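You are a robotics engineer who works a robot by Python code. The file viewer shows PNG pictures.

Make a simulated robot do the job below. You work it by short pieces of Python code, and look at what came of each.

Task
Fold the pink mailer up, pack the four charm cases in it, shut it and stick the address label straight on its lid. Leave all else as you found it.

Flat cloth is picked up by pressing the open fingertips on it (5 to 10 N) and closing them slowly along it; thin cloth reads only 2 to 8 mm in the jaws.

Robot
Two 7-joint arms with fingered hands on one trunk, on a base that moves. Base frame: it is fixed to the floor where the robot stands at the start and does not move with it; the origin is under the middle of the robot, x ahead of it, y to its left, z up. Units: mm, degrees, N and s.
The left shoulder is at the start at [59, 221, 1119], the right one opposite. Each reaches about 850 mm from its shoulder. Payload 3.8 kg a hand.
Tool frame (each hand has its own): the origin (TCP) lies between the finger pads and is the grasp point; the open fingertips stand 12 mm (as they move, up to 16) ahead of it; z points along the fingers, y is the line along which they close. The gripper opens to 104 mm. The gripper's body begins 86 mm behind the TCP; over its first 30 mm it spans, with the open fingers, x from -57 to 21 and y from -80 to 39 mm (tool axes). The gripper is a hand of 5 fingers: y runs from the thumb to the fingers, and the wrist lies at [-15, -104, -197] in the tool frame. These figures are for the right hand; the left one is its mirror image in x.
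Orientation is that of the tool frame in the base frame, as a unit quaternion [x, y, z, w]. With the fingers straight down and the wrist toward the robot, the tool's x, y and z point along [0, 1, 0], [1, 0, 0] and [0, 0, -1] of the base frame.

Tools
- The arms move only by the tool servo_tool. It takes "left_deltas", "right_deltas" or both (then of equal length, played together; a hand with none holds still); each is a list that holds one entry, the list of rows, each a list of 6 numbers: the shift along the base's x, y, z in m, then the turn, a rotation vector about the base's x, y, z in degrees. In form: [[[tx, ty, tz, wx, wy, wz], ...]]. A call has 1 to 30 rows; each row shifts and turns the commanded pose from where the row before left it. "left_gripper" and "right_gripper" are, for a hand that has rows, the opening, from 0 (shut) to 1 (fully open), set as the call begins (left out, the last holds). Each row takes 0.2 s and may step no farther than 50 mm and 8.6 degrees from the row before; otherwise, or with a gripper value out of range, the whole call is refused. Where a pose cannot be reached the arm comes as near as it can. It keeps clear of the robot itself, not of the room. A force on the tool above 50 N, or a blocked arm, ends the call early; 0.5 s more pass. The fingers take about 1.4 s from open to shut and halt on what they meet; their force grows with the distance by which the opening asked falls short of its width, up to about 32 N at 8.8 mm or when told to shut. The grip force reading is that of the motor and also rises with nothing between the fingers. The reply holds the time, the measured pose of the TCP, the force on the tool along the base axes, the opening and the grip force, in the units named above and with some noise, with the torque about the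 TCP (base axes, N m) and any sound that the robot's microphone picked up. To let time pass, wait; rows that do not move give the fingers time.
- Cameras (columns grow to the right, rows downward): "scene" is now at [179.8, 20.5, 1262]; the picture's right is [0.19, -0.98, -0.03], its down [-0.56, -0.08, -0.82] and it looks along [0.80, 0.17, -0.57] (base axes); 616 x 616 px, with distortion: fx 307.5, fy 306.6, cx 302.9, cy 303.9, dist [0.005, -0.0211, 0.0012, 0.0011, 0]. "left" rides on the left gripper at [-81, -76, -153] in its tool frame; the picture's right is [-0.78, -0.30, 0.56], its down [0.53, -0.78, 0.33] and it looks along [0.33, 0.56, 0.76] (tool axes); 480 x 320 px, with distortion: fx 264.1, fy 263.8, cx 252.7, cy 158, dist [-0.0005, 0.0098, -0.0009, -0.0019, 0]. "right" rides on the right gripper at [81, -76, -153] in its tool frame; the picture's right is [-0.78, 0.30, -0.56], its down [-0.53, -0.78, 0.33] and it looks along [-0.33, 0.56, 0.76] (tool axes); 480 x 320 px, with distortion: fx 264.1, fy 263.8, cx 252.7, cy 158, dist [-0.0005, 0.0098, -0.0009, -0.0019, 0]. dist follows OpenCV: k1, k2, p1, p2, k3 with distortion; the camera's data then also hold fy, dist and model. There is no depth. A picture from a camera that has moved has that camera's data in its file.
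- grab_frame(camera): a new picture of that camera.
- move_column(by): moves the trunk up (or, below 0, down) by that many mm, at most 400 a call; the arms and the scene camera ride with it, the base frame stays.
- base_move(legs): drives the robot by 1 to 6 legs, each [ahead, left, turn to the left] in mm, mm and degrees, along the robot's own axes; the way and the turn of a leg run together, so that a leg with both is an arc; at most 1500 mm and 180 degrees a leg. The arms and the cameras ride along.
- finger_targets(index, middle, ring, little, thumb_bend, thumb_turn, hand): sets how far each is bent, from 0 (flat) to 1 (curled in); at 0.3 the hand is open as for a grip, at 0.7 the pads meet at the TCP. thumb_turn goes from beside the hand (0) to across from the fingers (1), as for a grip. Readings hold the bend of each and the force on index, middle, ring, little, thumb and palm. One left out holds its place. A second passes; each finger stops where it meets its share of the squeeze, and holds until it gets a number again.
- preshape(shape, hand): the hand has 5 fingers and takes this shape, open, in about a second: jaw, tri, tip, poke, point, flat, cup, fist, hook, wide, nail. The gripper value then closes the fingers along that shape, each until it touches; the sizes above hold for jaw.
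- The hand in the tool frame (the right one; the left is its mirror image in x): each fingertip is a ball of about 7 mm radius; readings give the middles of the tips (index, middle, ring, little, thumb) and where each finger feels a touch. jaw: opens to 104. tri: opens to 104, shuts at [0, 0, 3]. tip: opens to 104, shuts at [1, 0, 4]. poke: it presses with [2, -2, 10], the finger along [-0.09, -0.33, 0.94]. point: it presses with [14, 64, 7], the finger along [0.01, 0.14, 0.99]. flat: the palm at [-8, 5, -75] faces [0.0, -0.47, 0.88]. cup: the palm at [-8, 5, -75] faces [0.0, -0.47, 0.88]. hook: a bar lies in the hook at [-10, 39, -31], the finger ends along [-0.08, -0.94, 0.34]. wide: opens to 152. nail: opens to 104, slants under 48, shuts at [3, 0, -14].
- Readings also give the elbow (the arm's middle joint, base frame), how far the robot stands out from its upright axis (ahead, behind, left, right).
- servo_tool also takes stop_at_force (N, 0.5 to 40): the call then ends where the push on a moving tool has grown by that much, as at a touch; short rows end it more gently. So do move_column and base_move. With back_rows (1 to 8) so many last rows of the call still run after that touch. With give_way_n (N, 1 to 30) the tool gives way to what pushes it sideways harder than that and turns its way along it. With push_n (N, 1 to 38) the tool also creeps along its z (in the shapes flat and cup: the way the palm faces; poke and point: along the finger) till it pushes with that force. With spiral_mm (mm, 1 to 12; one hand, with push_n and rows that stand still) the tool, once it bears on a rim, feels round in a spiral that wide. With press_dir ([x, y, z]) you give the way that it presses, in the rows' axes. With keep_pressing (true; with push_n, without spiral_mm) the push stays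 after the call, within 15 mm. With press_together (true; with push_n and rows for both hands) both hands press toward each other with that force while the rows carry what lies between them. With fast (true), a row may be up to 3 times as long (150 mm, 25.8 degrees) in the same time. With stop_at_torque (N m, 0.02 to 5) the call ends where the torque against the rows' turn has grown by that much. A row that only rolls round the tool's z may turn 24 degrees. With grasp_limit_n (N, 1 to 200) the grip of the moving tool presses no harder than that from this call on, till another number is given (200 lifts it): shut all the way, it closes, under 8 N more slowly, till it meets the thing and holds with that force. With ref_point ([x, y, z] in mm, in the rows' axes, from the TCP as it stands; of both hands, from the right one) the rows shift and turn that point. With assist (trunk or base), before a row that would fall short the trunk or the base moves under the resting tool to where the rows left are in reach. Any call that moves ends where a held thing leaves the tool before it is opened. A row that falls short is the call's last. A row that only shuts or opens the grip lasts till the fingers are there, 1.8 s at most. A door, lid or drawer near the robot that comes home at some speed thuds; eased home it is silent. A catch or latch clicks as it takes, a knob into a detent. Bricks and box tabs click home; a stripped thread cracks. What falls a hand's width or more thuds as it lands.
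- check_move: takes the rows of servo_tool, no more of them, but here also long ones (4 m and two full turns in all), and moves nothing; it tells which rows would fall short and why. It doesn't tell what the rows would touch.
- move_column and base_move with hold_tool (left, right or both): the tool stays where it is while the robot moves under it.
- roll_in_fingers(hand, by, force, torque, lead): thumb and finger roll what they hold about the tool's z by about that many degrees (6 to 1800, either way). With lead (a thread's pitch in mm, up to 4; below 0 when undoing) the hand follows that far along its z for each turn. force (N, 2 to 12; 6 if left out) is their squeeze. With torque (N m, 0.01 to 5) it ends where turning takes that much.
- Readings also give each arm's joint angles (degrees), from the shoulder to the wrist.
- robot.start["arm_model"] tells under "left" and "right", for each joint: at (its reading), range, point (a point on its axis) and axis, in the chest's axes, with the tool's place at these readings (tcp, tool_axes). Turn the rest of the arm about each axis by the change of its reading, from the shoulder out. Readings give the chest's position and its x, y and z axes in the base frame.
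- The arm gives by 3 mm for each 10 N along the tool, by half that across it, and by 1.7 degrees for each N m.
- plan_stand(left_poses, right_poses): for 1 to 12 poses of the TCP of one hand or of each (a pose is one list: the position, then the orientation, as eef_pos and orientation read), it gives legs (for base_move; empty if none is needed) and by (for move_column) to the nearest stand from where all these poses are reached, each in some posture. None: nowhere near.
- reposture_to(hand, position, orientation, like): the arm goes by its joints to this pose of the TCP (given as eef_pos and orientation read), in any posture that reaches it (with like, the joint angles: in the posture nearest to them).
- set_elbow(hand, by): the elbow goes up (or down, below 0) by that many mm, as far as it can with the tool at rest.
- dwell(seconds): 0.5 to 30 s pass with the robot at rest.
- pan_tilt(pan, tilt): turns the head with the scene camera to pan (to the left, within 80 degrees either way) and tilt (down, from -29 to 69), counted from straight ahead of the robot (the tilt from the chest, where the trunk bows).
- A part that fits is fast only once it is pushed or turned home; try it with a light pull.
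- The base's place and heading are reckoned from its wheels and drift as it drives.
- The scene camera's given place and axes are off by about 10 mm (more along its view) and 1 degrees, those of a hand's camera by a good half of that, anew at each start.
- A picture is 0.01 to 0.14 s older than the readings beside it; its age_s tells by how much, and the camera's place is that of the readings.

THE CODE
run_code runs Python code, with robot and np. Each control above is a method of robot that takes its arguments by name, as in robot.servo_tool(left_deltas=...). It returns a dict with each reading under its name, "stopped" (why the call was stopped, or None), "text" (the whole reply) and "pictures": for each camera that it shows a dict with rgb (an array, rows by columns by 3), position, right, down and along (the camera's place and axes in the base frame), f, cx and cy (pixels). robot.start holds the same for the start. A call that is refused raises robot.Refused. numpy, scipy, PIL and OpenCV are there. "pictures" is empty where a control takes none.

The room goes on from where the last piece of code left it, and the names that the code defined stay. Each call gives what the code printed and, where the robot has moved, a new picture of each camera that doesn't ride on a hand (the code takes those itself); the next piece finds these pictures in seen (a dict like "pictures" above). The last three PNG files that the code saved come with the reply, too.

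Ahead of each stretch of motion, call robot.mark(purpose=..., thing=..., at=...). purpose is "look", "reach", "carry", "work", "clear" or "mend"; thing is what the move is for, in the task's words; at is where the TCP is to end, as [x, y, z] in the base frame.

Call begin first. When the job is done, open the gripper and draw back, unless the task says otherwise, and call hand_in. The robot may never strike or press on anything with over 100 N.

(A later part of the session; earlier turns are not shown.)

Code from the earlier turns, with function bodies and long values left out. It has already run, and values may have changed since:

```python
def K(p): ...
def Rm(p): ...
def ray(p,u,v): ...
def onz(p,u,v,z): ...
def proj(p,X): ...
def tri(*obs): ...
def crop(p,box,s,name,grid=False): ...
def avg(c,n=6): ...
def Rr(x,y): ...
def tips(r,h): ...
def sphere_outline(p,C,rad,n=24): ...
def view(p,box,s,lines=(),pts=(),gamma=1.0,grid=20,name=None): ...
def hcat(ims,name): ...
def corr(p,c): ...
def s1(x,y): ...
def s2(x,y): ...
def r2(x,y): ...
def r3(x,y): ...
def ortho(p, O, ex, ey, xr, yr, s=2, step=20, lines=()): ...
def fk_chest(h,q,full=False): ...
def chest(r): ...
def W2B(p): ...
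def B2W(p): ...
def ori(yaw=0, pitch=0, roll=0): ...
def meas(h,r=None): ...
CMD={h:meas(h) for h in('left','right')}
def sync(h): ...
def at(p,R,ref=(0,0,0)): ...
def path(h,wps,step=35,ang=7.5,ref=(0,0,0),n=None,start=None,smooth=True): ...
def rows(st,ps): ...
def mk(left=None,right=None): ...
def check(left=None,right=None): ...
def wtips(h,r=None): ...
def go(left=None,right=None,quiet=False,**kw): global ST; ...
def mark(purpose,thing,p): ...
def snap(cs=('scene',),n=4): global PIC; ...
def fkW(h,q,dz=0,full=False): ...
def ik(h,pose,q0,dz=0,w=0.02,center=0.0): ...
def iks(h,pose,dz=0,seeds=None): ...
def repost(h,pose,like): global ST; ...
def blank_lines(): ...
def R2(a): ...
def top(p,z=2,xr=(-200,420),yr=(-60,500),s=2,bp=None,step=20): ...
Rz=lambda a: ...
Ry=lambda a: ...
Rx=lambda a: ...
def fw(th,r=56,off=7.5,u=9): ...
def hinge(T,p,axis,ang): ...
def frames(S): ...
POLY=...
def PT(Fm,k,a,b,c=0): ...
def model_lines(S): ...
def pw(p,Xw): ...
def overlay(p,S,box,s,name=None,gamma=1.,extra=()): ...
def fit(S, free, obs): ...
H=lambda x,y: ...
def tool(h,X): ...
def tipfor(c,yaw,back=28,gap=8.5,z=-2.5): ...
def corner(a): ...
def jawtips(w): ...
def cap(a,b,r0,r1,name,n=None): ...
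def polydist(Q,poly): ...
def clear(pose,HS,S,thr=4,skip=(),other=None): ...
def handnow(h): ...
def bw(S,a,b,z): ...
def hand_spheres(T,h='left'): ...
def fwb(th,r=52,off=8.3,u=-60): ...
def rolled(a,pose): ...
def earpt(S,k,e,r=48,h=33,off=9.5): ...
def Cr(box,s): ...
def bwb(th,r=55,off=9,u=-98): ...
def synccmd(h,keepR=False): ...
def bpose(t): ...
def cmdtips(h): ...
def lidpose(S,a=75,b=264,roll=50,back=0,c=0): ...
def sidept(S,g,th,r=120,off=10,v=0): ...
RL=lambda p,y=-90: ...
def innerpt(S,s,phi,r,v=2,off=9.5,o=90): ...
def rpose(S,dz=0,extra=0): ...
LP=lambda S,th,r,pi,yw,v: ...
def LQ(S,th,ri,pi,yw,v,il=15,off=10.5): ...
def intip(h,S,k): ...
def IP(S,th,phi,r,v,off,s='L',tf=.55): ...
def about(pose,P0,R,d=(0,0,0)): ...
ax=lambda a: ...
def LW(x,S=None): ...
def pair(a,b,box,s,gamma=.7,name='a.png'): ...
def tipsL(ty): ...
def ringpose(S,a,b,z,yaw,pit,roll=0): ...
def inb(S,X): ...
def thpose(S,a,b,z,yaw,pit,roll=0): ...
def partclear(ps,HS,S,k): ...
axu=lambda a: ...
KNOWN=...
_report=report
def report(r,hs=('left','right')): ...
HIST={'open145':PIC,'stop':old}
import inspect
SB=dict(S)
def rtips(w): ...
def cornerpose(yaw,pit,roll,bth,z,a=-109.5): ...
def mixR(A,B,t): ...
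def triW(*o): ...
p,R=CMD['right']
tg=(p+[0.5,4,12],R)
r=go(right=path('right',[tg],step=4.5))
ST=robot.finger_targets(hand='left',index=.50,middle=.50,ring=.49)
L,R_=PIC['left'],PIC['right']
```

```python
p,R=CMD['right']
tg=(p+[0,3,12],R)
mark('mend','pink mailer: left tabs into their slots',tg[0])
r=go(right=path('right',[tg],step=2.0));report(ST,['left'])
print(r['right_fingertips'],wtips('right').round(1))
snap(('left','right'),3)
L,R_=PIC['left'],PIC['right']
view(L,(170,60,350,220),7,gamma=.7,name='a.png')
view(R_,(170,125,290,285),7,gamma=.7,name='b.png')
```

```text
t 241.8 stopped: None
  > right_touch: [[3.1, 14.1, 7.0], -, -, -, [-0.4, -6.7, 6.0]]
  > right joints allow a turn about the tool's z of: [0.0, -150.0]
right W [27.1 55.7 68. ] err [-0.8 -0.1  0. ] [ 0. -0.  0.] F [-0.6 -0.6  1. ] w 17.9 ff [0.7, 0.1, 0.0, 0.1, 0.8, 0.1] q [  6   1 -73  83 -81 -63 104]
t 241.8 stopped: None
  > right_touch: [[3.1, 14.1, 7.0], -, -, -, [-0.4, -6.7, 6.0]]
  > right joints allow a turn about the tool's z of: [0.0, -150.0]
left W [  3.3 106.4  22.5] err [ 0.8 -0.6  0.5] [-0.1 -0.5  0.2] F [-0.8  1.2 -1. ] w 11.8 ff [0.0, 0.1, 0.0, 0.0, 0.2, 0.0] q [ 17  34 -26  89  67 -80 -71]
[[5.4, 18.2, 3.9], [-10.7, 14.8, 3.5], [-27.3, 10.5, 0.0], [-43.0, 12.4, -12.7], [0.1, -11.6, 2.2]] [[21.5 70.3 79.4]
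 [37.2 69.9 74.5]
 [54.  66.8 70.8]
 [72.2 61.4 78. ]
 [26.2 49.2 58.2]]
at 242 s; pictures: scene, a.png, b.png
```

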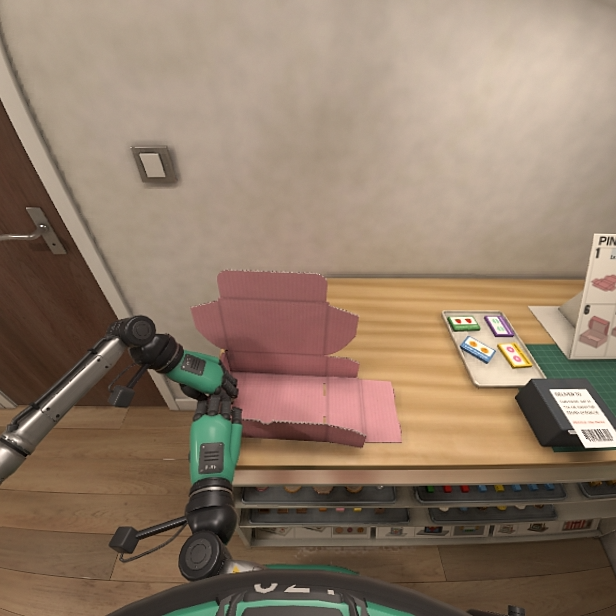

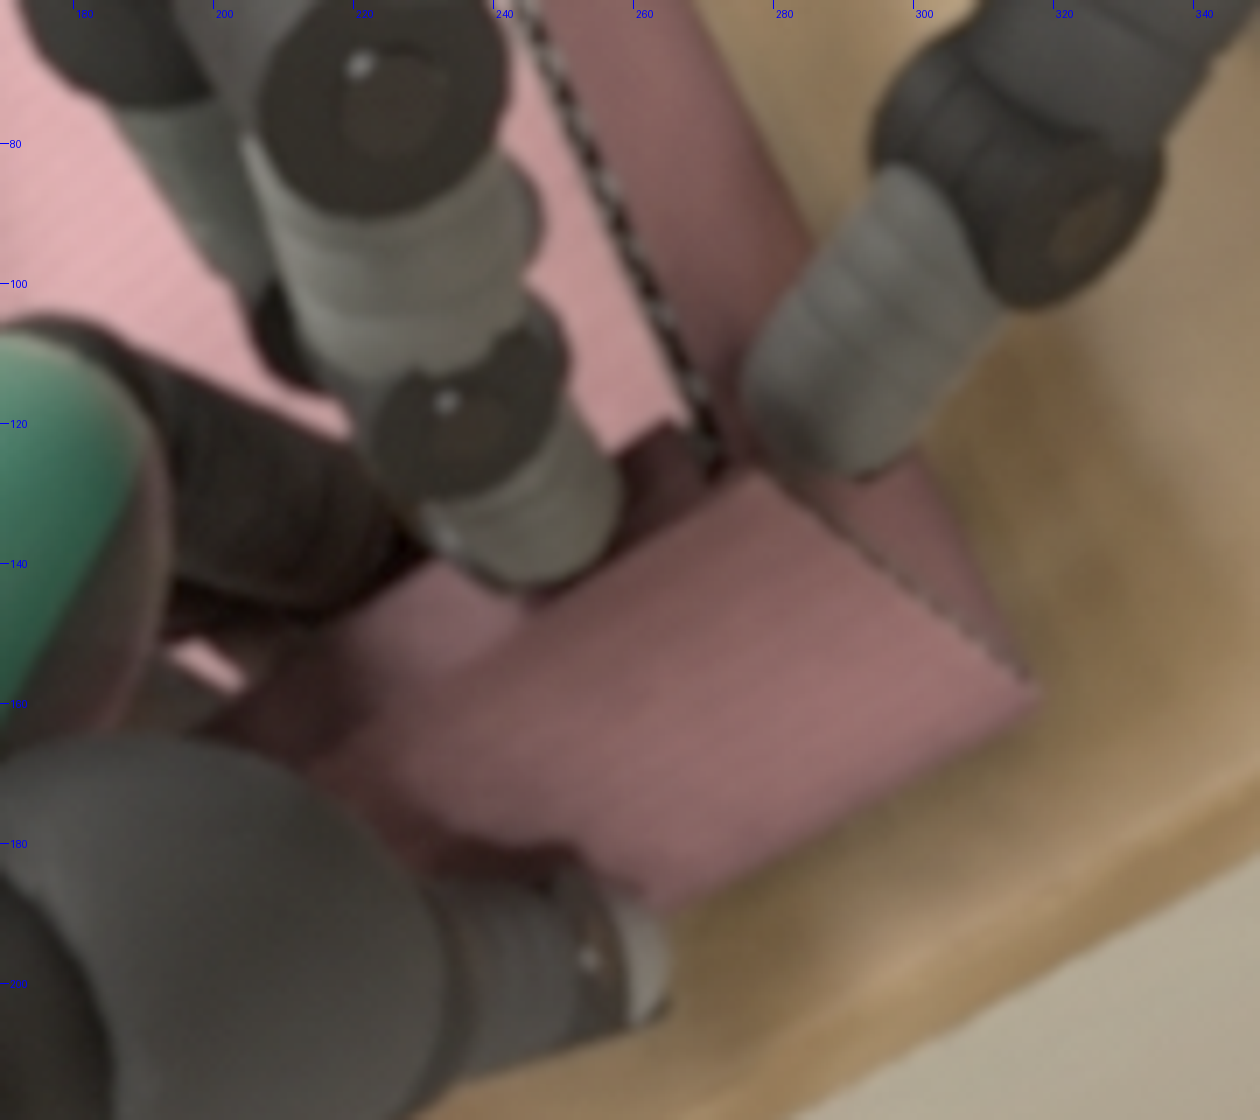

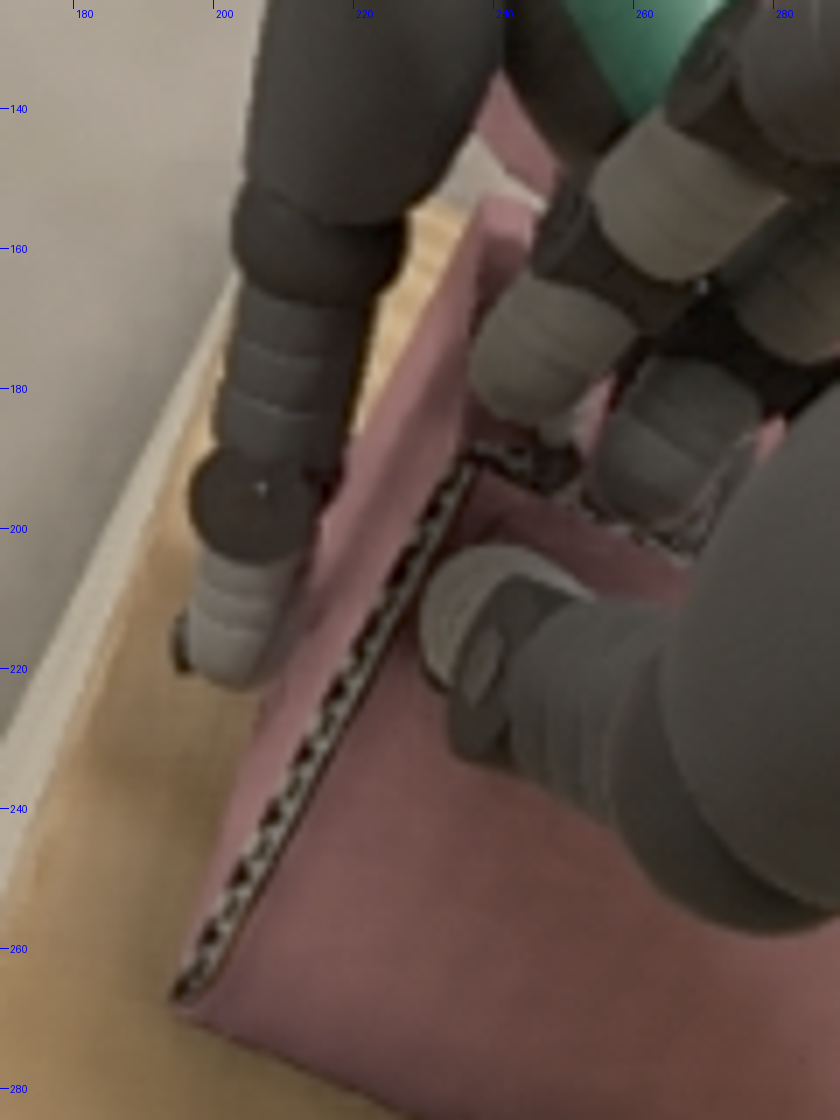

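```python
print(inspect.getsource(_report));print(KNOWN)
print(type(HIST),len(HIST), type(HIST[-1]) if len(HIST) else None)
print(ST['text'])
snap(('scene',),8)
view(PIC['scene'],(195,335,275,425),12,gamma=.6,name='a.png')
```

```text
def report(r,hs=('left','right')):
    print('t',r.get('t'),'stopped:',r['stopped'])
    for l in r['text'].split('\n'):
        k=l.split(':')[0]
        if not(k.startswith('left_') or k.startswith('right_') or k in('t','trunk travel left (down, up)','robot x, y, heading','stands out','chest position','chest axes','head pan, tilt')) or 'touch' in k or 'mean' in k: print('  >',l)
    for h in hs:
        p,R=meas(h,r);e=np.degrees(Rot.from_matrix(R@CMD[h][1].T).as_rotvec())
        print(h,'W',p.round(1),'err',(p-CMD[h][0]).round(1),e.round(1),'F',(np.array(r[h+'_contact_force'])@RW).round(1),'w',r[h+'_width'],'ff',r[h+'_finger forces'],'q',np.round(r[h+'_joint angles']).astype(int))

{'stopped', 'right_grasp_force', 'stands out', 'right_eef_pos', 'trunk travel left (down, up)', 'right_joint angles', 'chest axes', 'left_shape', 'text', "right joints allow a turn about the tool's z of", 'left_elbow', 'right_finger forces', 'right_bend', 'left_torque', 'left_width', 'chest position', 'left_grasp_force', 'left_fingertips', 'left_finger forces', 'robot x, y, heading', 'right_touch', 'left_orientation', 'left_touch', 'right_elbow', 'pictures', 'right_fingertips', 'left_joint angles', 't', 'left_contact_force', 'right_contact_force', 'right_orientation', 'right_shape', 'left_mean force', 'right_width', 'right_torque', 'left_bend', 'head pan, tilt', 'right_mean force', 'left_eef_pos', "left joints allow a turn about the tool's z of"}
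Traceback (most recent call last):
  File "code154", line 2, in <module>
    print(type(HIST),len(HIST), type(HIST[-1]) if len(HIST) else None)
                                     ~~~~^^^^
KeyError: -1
at 242 s; pictures: none, as the robot has not moved
```

```python
print(list(HIST.keys()))
snap(('scene',),8)
view(PIC['scene'],(195,335,275,425),12,gamma=.6,name='a.png')
print(ST['left_touch'],ST['left_fingertips'])
```

```text
['open145', 'stop']
Traceback (most recent call last):
  File "code155", line 4, in <module>
    print(ST['left_touch'],ST['left_fingertips'])
          ~~^^^^^^^^^^^^^^
KeyError: 'left_touch'
at 242 s; pictures: a.png
```

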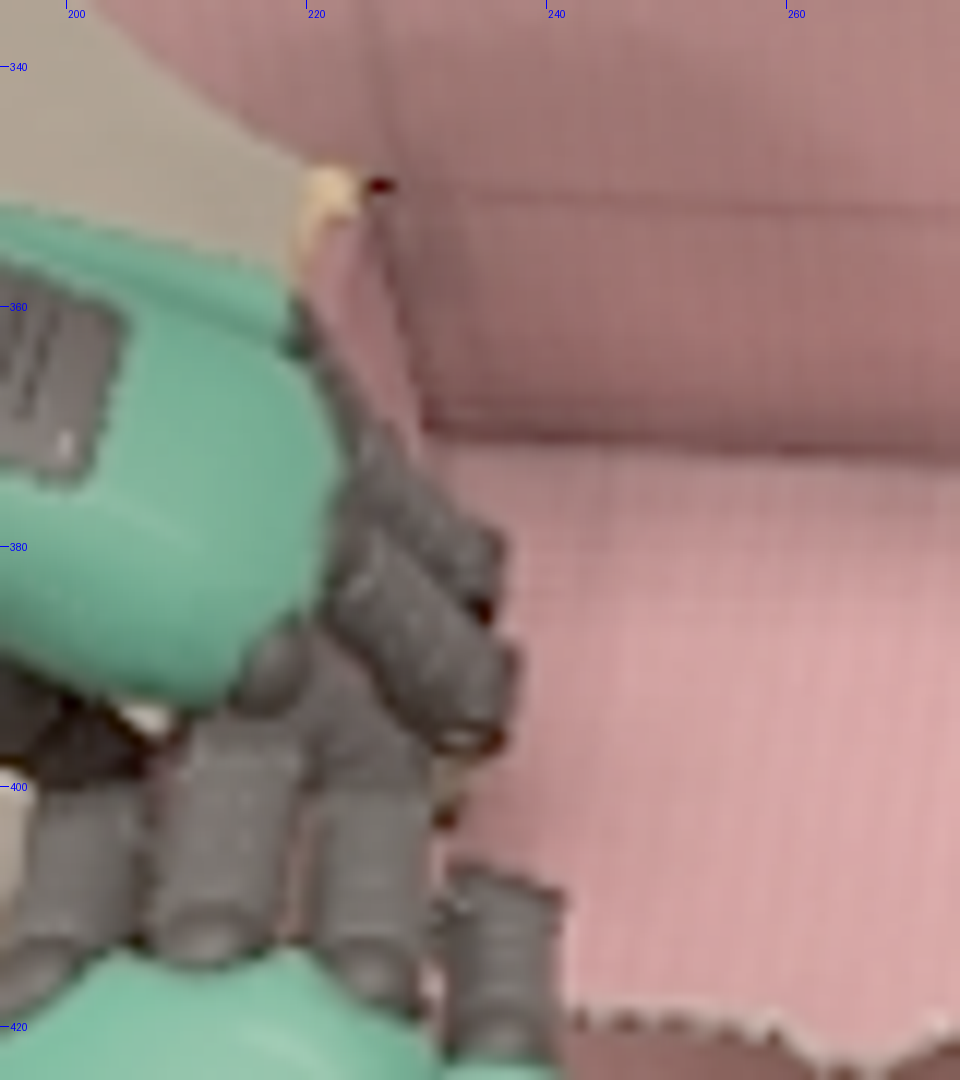

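```python
p,R=CMD['right']
tg=(p+[2.0,-9,-25],R)
mark('work','pink mailer: left tabs into their slots',tg[0])
r=go(right=path('right',[tg],step=2.8),stop_at_force=24);report(ST,['left'])
print(r['right_fingertips'],wtips('right').round(1))
snap(('left','right'),3)
L,R_=PIC['left'],PIC['right']
view(L,(170,60,350,220),7,gamma=.7,name='a.png')
view(R_,(170,125,290,285),7,gamma=.7,name='b.png')
```

```text
NEW {'stopped in row 4 (right hand)': 'the held thing left the tool; the commanded pose is now the measured one'}
t 243.0 stopped: stopped in row 4 (right hand): the held thing left the tool; the commanded pose is now the measured one
  > right_touch: [[2.5, 16.9, 9.3], -, -, -, -]
  > right joints allow a turn about the tool's z of: [0.0, -160.0]
  > stopped in row 4 (right hand): the held thing left the tool; the commanded pose is now the measured one
right W [26.  53.6 67.1] err [-4.   6.8 24.1] [0.6 0.3 0. ] F [-0.9  0.8  5.4] w 18.1 ff [4.3, 0.1, 0.0, 0.0, 0.1, 0.0] q [  6   1 -74  82 -82 -63 105]
  NEW {'stopped in row 4 (right hand)': 'the held thing left the tool; the commanded pose is now the measured one'}
t 243.0 stopped: stopped in row 4 (right hand): the held thing left the tool; the commanded pose is now the measured one
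  > right_touch: [[2.5, 16.9, 9.3], -, -, -, -]
  > right joints allow a turn about the tool's z of: [0.0, -160.0]
  > stopped in row 4 (right hand): the held thing left the tool; the commanded pose is now the measured one
left W [  3.3 106.5  22.5] err [ 0.8 -0.5  0.5] [-0.1 -0.5  0.2] F [-0.1 -0.2 -0.2] w 11.7 ff [0.1, 0.2, 0.0, 0.1, 0.1, 0.1] q [ 17  34 -26  89  67 -80 -71]
[[5.4, 18.2, 3.9], [-10.7, 14.8, 3.5], [-26.5, 16.3, -0.3], [-42.7, 18.3, -11.9], [-0.4, -16.9, 2.8]] [[20.4 68.1 78.7]
 [36.1 67.8 73.6]
 [52.4 68.4 74.5]
 [70.8 63.8 80.7]
 [25.2 44.1 52.9]]
at 243 s; pictures: scene, a.png, b.png
```

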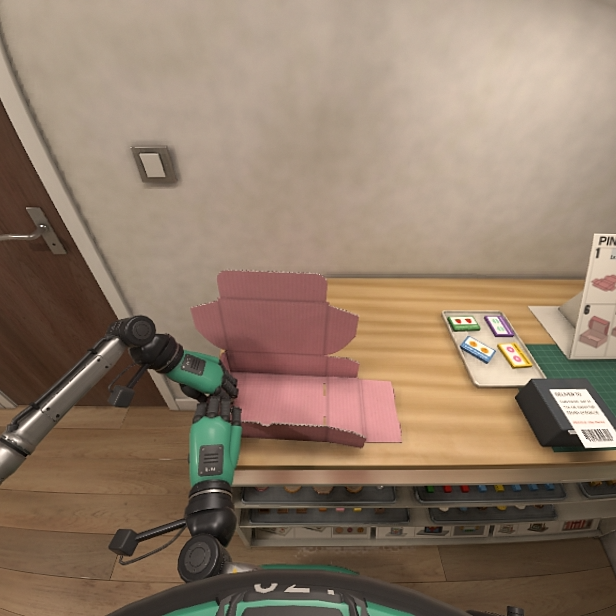

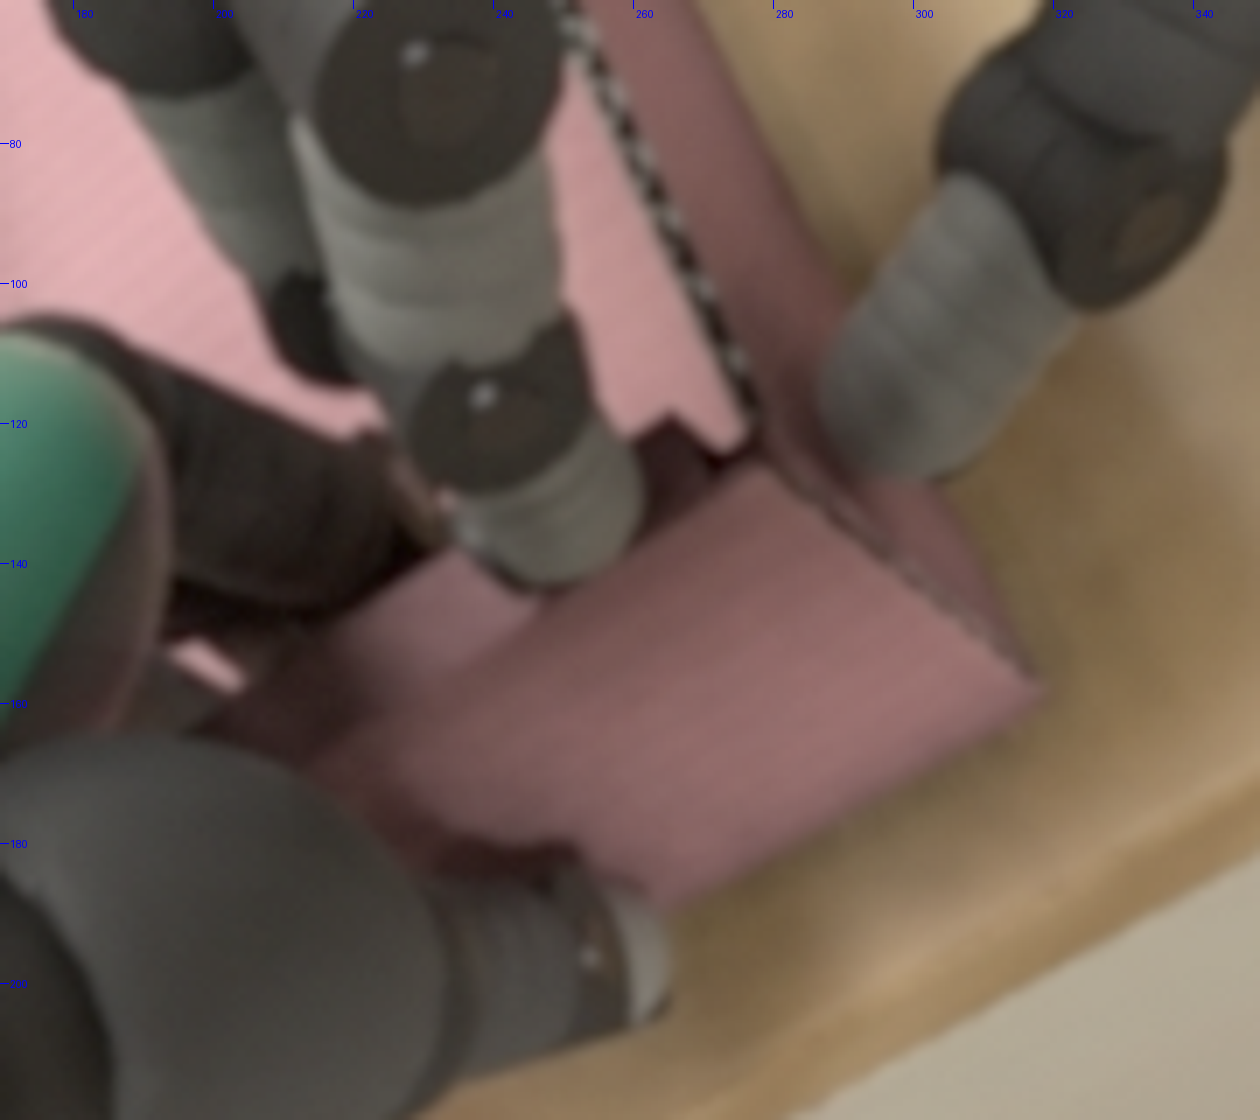

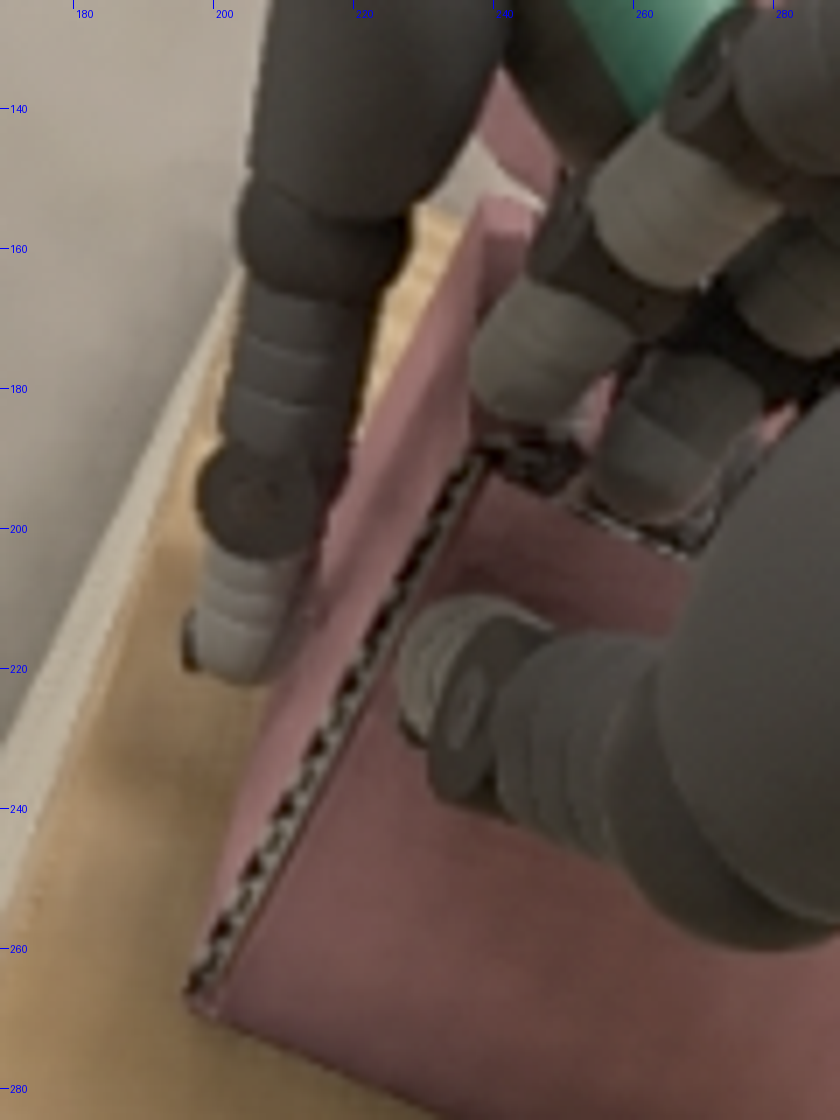

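```python
synccmd('right')
p,R=CMD['right']
tg=(p+[2.5,-6,-24],R)
r=go(right=path('right',[tg],step=2.8),stop_at_force=24,right_gripper=0.115)
print(r['right_fingertips'],wtips('right').round(1),r['left_finger forces'])
snap(('left','right'),3)
L,R_=PIC['left'],PIC['right']
view(L,(170,60,350,220),7,gamma=.7,name='a.png')
view(R_,(170,125,290,285),7,gamma=.7,name='b.png')
```

```text
right cmd-meas [ 1.   0.4 -1.7] resid 1.0
  NEW {'heard': 'click, click', 'stopped in row 9 (right hand)': "the force on the tool changed by as much as was asked; the commanded pose now lies on the row's line, as far along as the tool got"}
t 245.6 stopped: stopped in row 9 (right hand): the force on the tool changed by as much as was asked; the commanded pose now lies on the row's line, as far along as the tool got
  > left_touch: [-, -, -, [46.7, 21.6, -52.4], -]
  > right_touch: [[2.1, 15.2, 9.9], -, -, -, [-2.1, -14.8, 8.0]]
  > right joints allow a turn about the tool's z of: [0.0, -160.0]
  > heard: click, click
  > stopped in row 9 (right hand): the force on the tool changed by as much as was asked; the commanded pose now lies on the row's line, as far along as the tool got
right W [23.7 50.7 67.9] err [-5.8  2.7 26.5] [ 2.9  1.5 -0. ] F [-3.   3.8 17.3] w 17.7 ff [18.8, 0.1, 0.1, 0.0, 2.2, 0.0] q [  6   0 -75  80 -86 -64 110]
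[[6.6, 14.7, 4.2], [-11.1, 15.8, 4.4], [-26.5, 16.3, -0.3], [-42.7, 18.3, -11.9], [-1.4, -19.9, 3.4]] [[17.  62.4 77.8]
 [34.2 65.9 75. ]
 [50.3 65.1 75.3]
 [68.9 60.1 80.8]
 [23.2 40.6 50.4]] [0.0, 0.3, 0.0, 0.7, 0.1, 0.0]
at 246 s; pictures: scene, a.png, b.png
```

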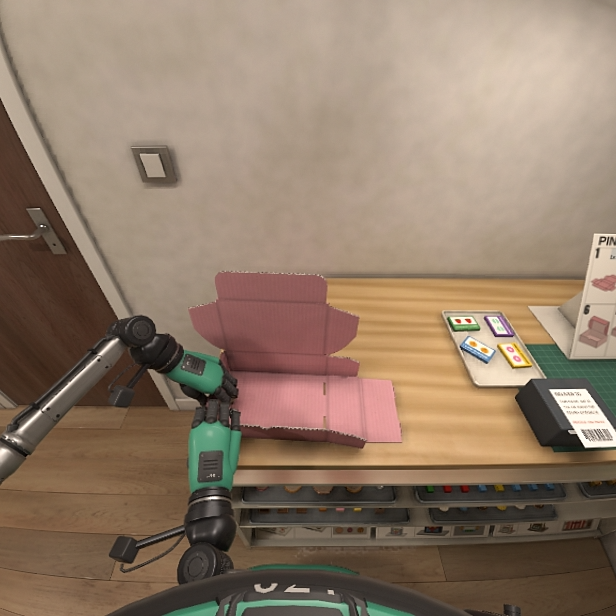

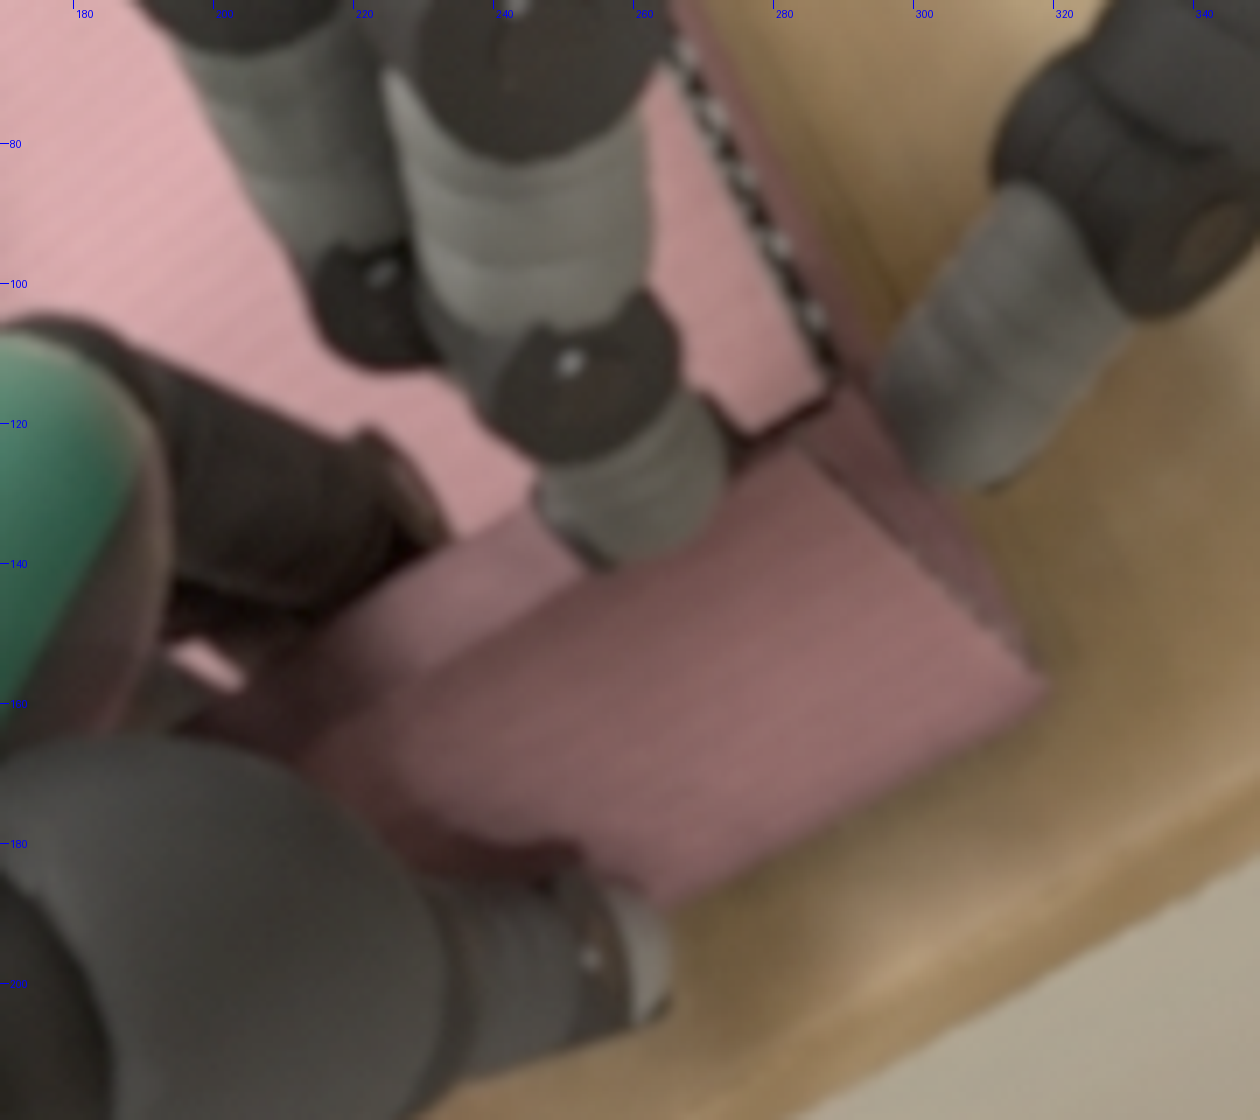

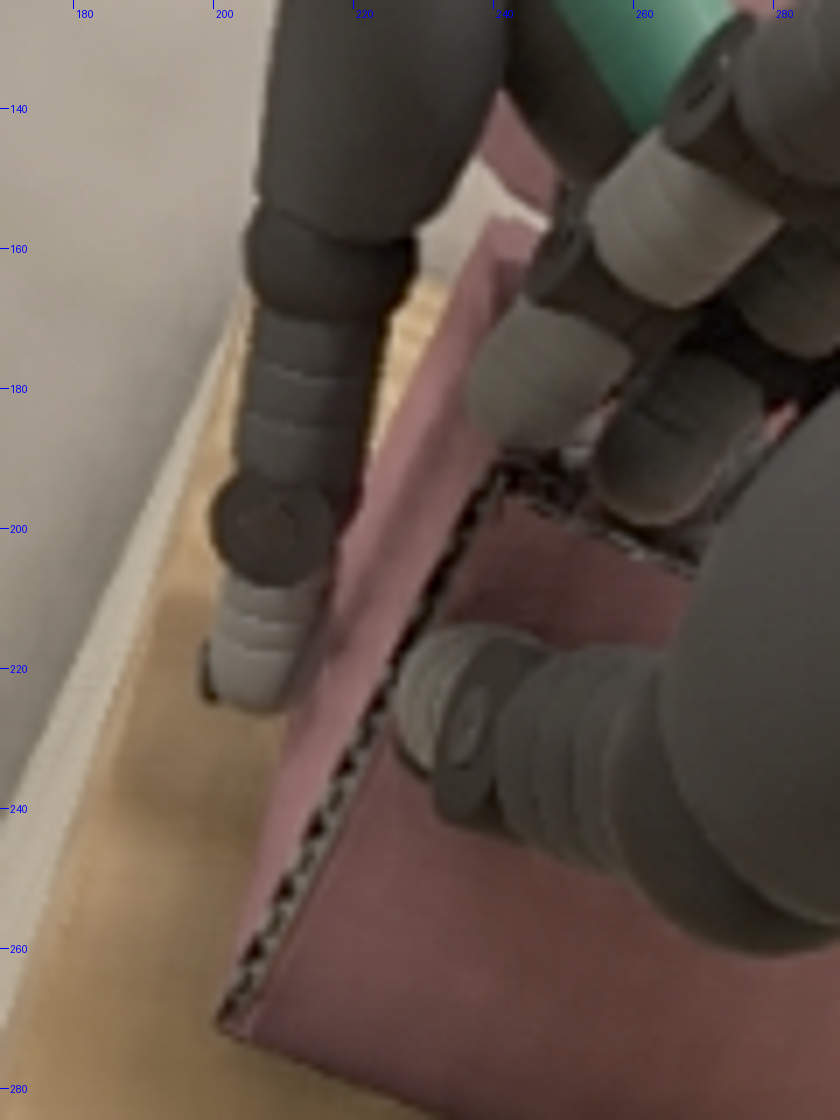

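```python
S1={**SB,'u':132.5,'v':123,'rot':-1.8,'z':0,'tx':0,'ty':0,'F':85.5,'B':85.5,'lid':0,'oL':90,'tL':85,'iL':95,'oR':0,'eFR':-12,'eBR':0,'tuck':0}
HS0=hand_spheres(jawtips(6),'right');T0=rtips(6)
def touchpose(S,k,e,R,r,h,ref,HS):
    S_={**S,k:e};Tm=frames(S_)[k];n=Tm[:3,2]
    p,_=at(earpt(S,k,e,r,h,25),R,ref)
    P,rad,nm=HS
    for it in range(60):
        Q=(p+P@R.T-Tm[:3,3])@Tm[:3,:3];d=polydist(Q,POLY[k])-rad-.9;i=d.argmin()
        if d[i]<.2:break
        p=p+n*min(d[i],3)
    return (p,R),S_,(str(nm[i]),(np.abs(Q[i,:2])-[112.5,73]).round().tolist())
q=np.array(ST['right_joint angles']);EF=[]
for e,yaw,pit,roll,r_ in[(-12,0,25,10,34),(15,8,24,10,36),(45,18,23,8,40),(75,28,22,6,44),(105,36,21,5,48),(130,42,20,5,50),(150,45,20,5,52)]:
    P,S_,ct=touchpose(S1,'eFR',e,ori(yaw,pit,roll),r_,42,T0[0],HS0);q,er=ik('right',P,q);EF.append(P)
    print(e,P[0].round(),ct,q.round(),round(er,1),clear(P,HS0,S_,thr=6,skip=('eFR',)))
S2={**S1,'eFR':82};EB=[]
for e,yaw,pit,roll,r_ in[(0,80,40,0,54),(25,78,39,0,52),(50,74,37,0,48),(75,70,34,0,48),(105,64,30,0,50),(130,58,26,0,54),(150,52,22,0,58)]:
    P,S_,ct=touchpose(S2,'eBR',e,ori(yaw,pit,roll),r_,40,T0[0],HS0);q,er=ik('right',P,q);EB.append(P)
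    print(e,P[0].round(),ct,q.round(),round(er,1),clear(P,HS0,S_,thr=6,skip=('eBR',)))
```

```text
-12 [275.   0.  39.] ('middle', [50.0, 63.0]) [ -2.  47. -67. 124. -50. -63. 100.] 0.0 {}
15 [289.  23.  41.] ('middle', [57.0, 63.0]) [  3.  54. -66. 124. -43. -52.  99.] 0.0 {}
45 [291.  51.  44.] ('index', [45.0, 66.0]) [ 11.  58. -67. 122. -33. -40.  92.] 0.0 {}
75 [278.  75.  46.] ('index', [50.0, 58.0]) [ 22.  58. -72. 118. -22. -31.  81.] 0.0 {}
105 [253.  87.  47.] ('index', [55.0, 58.0]) [ 33.  55. -79. 114. -11. -25.  72.] 0.0 {}
130 [229.  83.  47.] ('indextip', [50.0, 42.0]) [ 40.  53. -85. 112.  -5. -23.  66.] 0.0 {}
150 [218.  80.  46.] ('thumb', [-1.0, 69.0]) [ 43.  51. -88. 111.  -2. -21.  64.] 0.0 {'F': ('thumb', -0.1)}
0 [313. 209.  37.] ('index', [55.0, 65.0]) [ 53.  29. -89.  37.  -6.  67.  56.] 0.1 {}
25 [310. 186.  39.] ('index', [52.0, 58.0]) [ 52.  39. -89.  54.  -6.  57.  56.] 0.0 {}
50 [298. 168.  41.] ('index', [48.0, 58.0]) [ 50.  45. -88.  68.  -5.  44.  56.] 0.0 {}
75 [282. 154.  43.] ('index', [49.0, 58.0]) [ 50.  48. -89.  79.  -6.  32.  57.] 0.0 {}
105 [259. 144.  44.] ('middle', [35.0, 68.0]) [ 50.  50. -91.  89.  -5.  17.  59.] 0.0 {}
130 [239. 141.  45.] ('middle', [42.0, 67.0]) [ 53.  49. -94.  95.  -4.   3.  62.] 0.0 {'eFR': ('thumb', 5.9)}
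150 [220. 144.  45.] ('ring', [32.0, 63.0]) [ 56.  46. -97.  98.   0.  -9.  63.] 0.0 {'eFR': ('thumb', -0.8)}
at 246 s; pictures: none, as the robot has not moved
```

```python
q=np.array(ST['right_joint angles']);EF=[]
for e,yaw,pit,roll,r_ in[(-12,15,42,10,30),(15,27,42,8,34),(45,42,42,5,40),(75,57,42,2,46),(105,70,42,0,50),(130,80,42,0,52),(150,86,42,0,52)]:
    P,S_,ct=touchpose(S1,'eFR',e,ori(yaw,pit,roll),r_,42,T0[0],HS0);q,er=ik('right',P,q);EF.append(P)
    print(e,P[0].round(),ct,q.round(),round(er,1),clear(P,HS0,S_,thr=6,skip=('eFR',)))
S2={**S1,'eFR':82};EB=[]
for e,yaw,pit,roll,r_ in[(0,78,42,0,54),(25,78,42,0,54),(50,78,42,0,54),(75,78,42,0,56),(105,78,41,0,62),(130,78,40,0,68),(150,78,38,0,72)]:
    P,S_,ct=touchpose(S2,'eBR',e,ori(yaw,pit,roll),r_,42,T0[0],HS0);q,er=ik('right',P,q);EB.append(P)
    print(e,P[0].round(),ct,q.round(),round(er,1),clear(P,HS0,S_,thr=6,skip=('eBR',)))
print(POLY['eFR'])
```

```text
-12 [273.   3.  36.] ('ringtip', [61.0, 58.0]) [  1.  52. -73. 114. -80. -55. 124.] 0.0 {}
15 [289.  26.  38.] ('middle', [52.0, 59.0]) [  7.  59. -74. 113. -86. -41. 134.] 0.0 {}
45 [292.  57.  41.] ('middle', [59.0, 60.0]) [  22.   62.  -80.  107. -106.  -29.  157.] 0.0 {}
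75 [276.  84.  43.] ('index', [47.0, 60.0]) [  71.   50. -134.   97. -105.  -43.  172.] 0.2 {}
105 [251.  96.  44.] ('index', [50.0, 60.0]) [  81.   37. -147.   93. -102.  -49.  172.] 16.9 {}
130 [228.  93.  43.] ('index', [52.0, 60.0]) [  82.   33. -147.   92. -106.  -48.  172.] 32.2 {}
150 [213.  83.  42.] ('index', [52.0, 60.0]) [  82.   31. -147.   91. -109.  -48.  172.] 39.0 {}
0 [313. 209.  39.] ('index', [54.0, 60.0]) [  82.   35. -147.   79. -102.  -50.  172.] 72.7 {}
25 [312. 185.  41.] ('index', [55.0, 60.0]) [  82.   37. -147.   82. -105.  -50.  172.] 66.1 {}
50 [300. 164.  42.] ('index', [56.0, 60.0]) [  82.   38. -147.   85. -106.  -50.  172.] 58.5 {}
75 [280. 147.  44.] ('index', [58.0, 60.0]) [  82.   37. -147.   87. -106.  -49.  172.] 50.9 {}
105 [254. 136.  45.] ('middle', [48.0, 63.0]) [  83.   34. -147.   88. -104.  -47.  172.] 43.2 {}
130 [232. 133.  45.] ('ring', [42.0, 67.0]) [  84.   31. -147.   89. -101.  -46.  172.] 38.2 {'eFR': ('thumb', 4.4)}
150 [207. 144.  45.] ('ringtip', [52.0, 61.0]) [  85.   27. -147.   88.  -97.  -43.  172.] 36.9 {'B': ('littletip', 4.4), 'lid': ('littletip', 5.0)}
[(112.5, -77), (182, -77), (182, -124), (158, -138), (112.5, -140.5)]
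at 246 s; pictures: none, as the robot has not moved
```

```python
q=np.array(ST['right_joint angles']);EF=[]
for e,yaw,pit,roll,r_ in[(-12,2,28,10,28),(15,10,27,10,32),(45,20,25,8,38),(75,30,22,6,44),(105,41,19,5,48),(130,50,16,5,50),(150,56,14,5,52)]:
    P,S_,ct=touchpose(S1,'eFR',e,ori(yaw,pit,roll),r_,42,T0[0],HS0);q,er=ik('right',P,q);EF.append(P)
    print(e,P[0].round(),ct,q.round(),round(er,1),clear(P,HS0,S_,thr=6,skip=('eFR',)))
S2={**S1,'eFR':82};EB=[]
for e,yaw,pit,roll,r_ in[(0,72,38,0,54),(25,72,37,0,52),(50,70,35,0,49),(75,68,32,0,50),(105,66,28,0,56),(130,64,24,0,62),(150,62,20,0,66)]:
    P,S_,ct=touchpose(S2,'eBR',e,ori(yaw,pit,roll),r_,40,T0[0],HS0);q,er=ik('right',P,q);EB.append(P)
    print(e,P[0].round(),ct,q.round(),round(er,1),clear(P,HS0,S_,thr=6,skip=('eBR',)))
synccmd('right')
p,R=CMD['right']
pre=(EF[0][0]+[-3,-12,0],EF[0][1])
psA=path('right',[(p+[0,-4,22],R),(p+[14,-30,30],R),(np.array([140,-12,80.]),mixR(R,pre[1],.55)),pre],step=[14,24,42,40])
HLn=handnow('left')
print(len(psA),[clear(x,HS0,S1,thr=5,other=(meas('left'),HLn)) for x in psA])
psF=path('right',EF,step=22,start=pre)
up=[(EF[-1][0]+[22,14,14],EF[-1][1]),(np.array([290,140,70.]),ori(64,24,2)),(np.array([348,185,52.]),ori(70,34,0)),(np.array([338,221,42.]),EB[0][1]),(EB[0][0]+[0,10,0],EB[0][1])]
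psU=path('right',up,step=36,start=EF[-1])
print(len(psF),len(psU),[clear(x,HS0,{**S2,'eFR':150 if i<1 else 82},thr=6) for i,x in enumerate(psU)])
psB=path('right',EB,step=22,start=psU[-1])
check(right=psA[1::2]+psF+psU+psB[::2]+psB[-1:]);print(len(psB))
```

```text
-12 [270.   2.  39.] ('middle', [44.0, 64.0]) [ -2.  47. -68. 122. -55. -62. 103.] 0.0 {}
15 [286.  22.  41.] ('middle', [53.0, 64.0]) [  2.  54. -66. 123. -49. -51. 103.] 0.0 {}
45 [289.  51.  43.] ('index', [43.0, 66.0]) [ 11.  58. -67. 121. -38. -38.  95.] 0.0 {}
75 [278.  75.  46.] ('index', [50.0, 58.0]) [ 25.  59. -74. 117. -22. -29.  82.] 0.0 {}
105 [254.  88.  47.] ('index', [56.0, 58.0]) [ 44.  56. -89. 113.  -4. -21.  69.] 0.0 {}
130 [231.  86.  47.] ('index', [59.0, 58.0]) [  60.   51. -104.  109.    9.  -16.   62.] 0.0 {}
150 [215.  76.  47.] ('indextip', [52.0, 42.0]) [  69.   47. -113.  108.   15.  -13.   59.] 0.0 {'F': ('thumb', 4.3)}
0 [313. 208.  37.] ('index', [54.0, 65.0]) [  61.   38. -106.   54.   15.   52.   48.] 0.0 {}
25 [311. 185.  39.] ('index', [53.0, 65.0]) [  61.   43. -107.   64.   14.   46.   46.] 0.0 {}
50 [299. 166.  41.] ('index', [51.0, 65.0]) [  61.   47. -106.   74.   15.   38.   45.] 0.0 {}
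75 [283. 151.  43.] ('index', [50.0, 58.0]) [  62.   49. -106.   83.   15.   28.   44.] 0.0 {}
105 [258. 139.  45.] ('middle', [41.0, 67.0]) [  63.   49. -107.   90.   15.   17.   45.] 0.0 {}
130 [236. 134.  46.] ('ringtip', [34.0, 64.0]) [  66.   47. -109.   94.   16.    8.   47.] 0.0 {'eFR': ('thumb', 1.9)}
150 [213. 143.  46.] ('ring', [45.0, 63.0]) [  70.   42. -112.   94.   19.    1.   50.] 0.0 {'B': ('littletip', 5.8), 'lid': ('little', 5.2), 'eFR': ('thumb', 5.0)}
right cmd-meas [ 3.2 -1.  -9.5] resid 0.8
9 [{'F': ('thumbtip', -3.2), 'eFL': ('thumbtip', 1.2), 'oL': ('indextip', 2.7), 'tL': ('indextip', 0.5), 'iL': ('indextip', 0.5), 'other': ('middle', 'palm', 14.7)}, {'F': ('thumbtip', 3.1)}, {}, {}, {}, {}, {}, {}, {}]
9 7 [{}, {'eFR': ('indextip', 3.7)}, {}, {}, {}, {}, {}]
CHECK every row is in reach
right fingertips at the last pose, as now bent (base frame): [[588.0, 411.0, 897.0], [604.0, 406.0, 897.0], [619.0, 399.0, 901.0], [632.0, 393.0, 914.0], [583.0, 378.0, 886.0]]
7
at 246 s; pictures: scene
```

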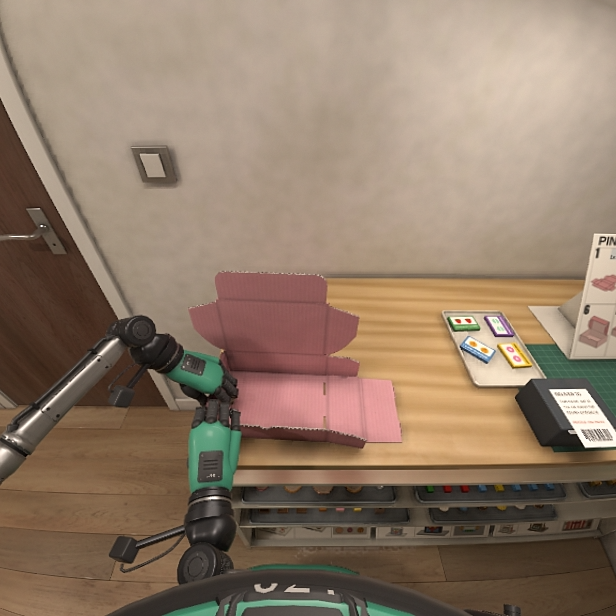

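```python
pl,Rl=CMD['left'];n=len(psA)
psL=[(pl+[0,0,-6.*min(1,max(0,(i-5)/3))],Rl) for i in range(n)]
mark('reach','pink mailer: front-right ear',pre[0])
r=go(left=psL,right=psA,left_gripper=0.0,right_gripper=0.115,grasp_limit_n=30)
print(r['left_fingertips'])
snap(('scene','left','right'),3)
sc,L,R_=PIC['scene'],PIC['left'],PIC['right']
overlay(sc,S1,(170,250,430,480),5,'a.png',.8)
overlay(L,S1,(100,0,400,260),4,'b.png',.7)
overlay(R_,S1,(0,0,480,320),2,'c.png',.7)
```

```text
t 247.9 stopped: None
  > left_touch: [[-6.1, 24.0, 3.8], [10.7, 23.2, 4.4], [27.4, 20.6, 0.4], -, [-1.2, 14.1, 0.0]]
  > left joints allow a turn about the tool's z of: [130.0, -120.0]
  > right joints allow a turn about the tool's z of: [80.0, -120.0]
left W [  3.7 108.1  21.3] err [1.2 1.1 5.3] [-0.  -1.1 -0.1] F [ 0.2 -1.7 10.5] w 13.5 ff [14.5, 6.2, 3.3, 0.0, 24.5, 0.1] q [ 17  34 -26  89  68 -80 -72]
right W [269.9  -9.4  36.5] err [ 3.   0.8 -2.3] [-1.2 -0.3  0.2] F [0.6 0.5 0.6] w 16.9 ff [0.1, 0.0, 0.1, 0.0, 0.1, 0.0] q [ -7  46 -64 123 -55 -60 100]
[[-5.7, 27.9, 3.7], [11.9, 27.1, 3.5], [27.7, 25.9, 0.2], [41.5, 38.0, -11.5], [-0.8, 9.0, -0.4]]
at 248 s; pictures: scene, a.png, b.png, c.png
```

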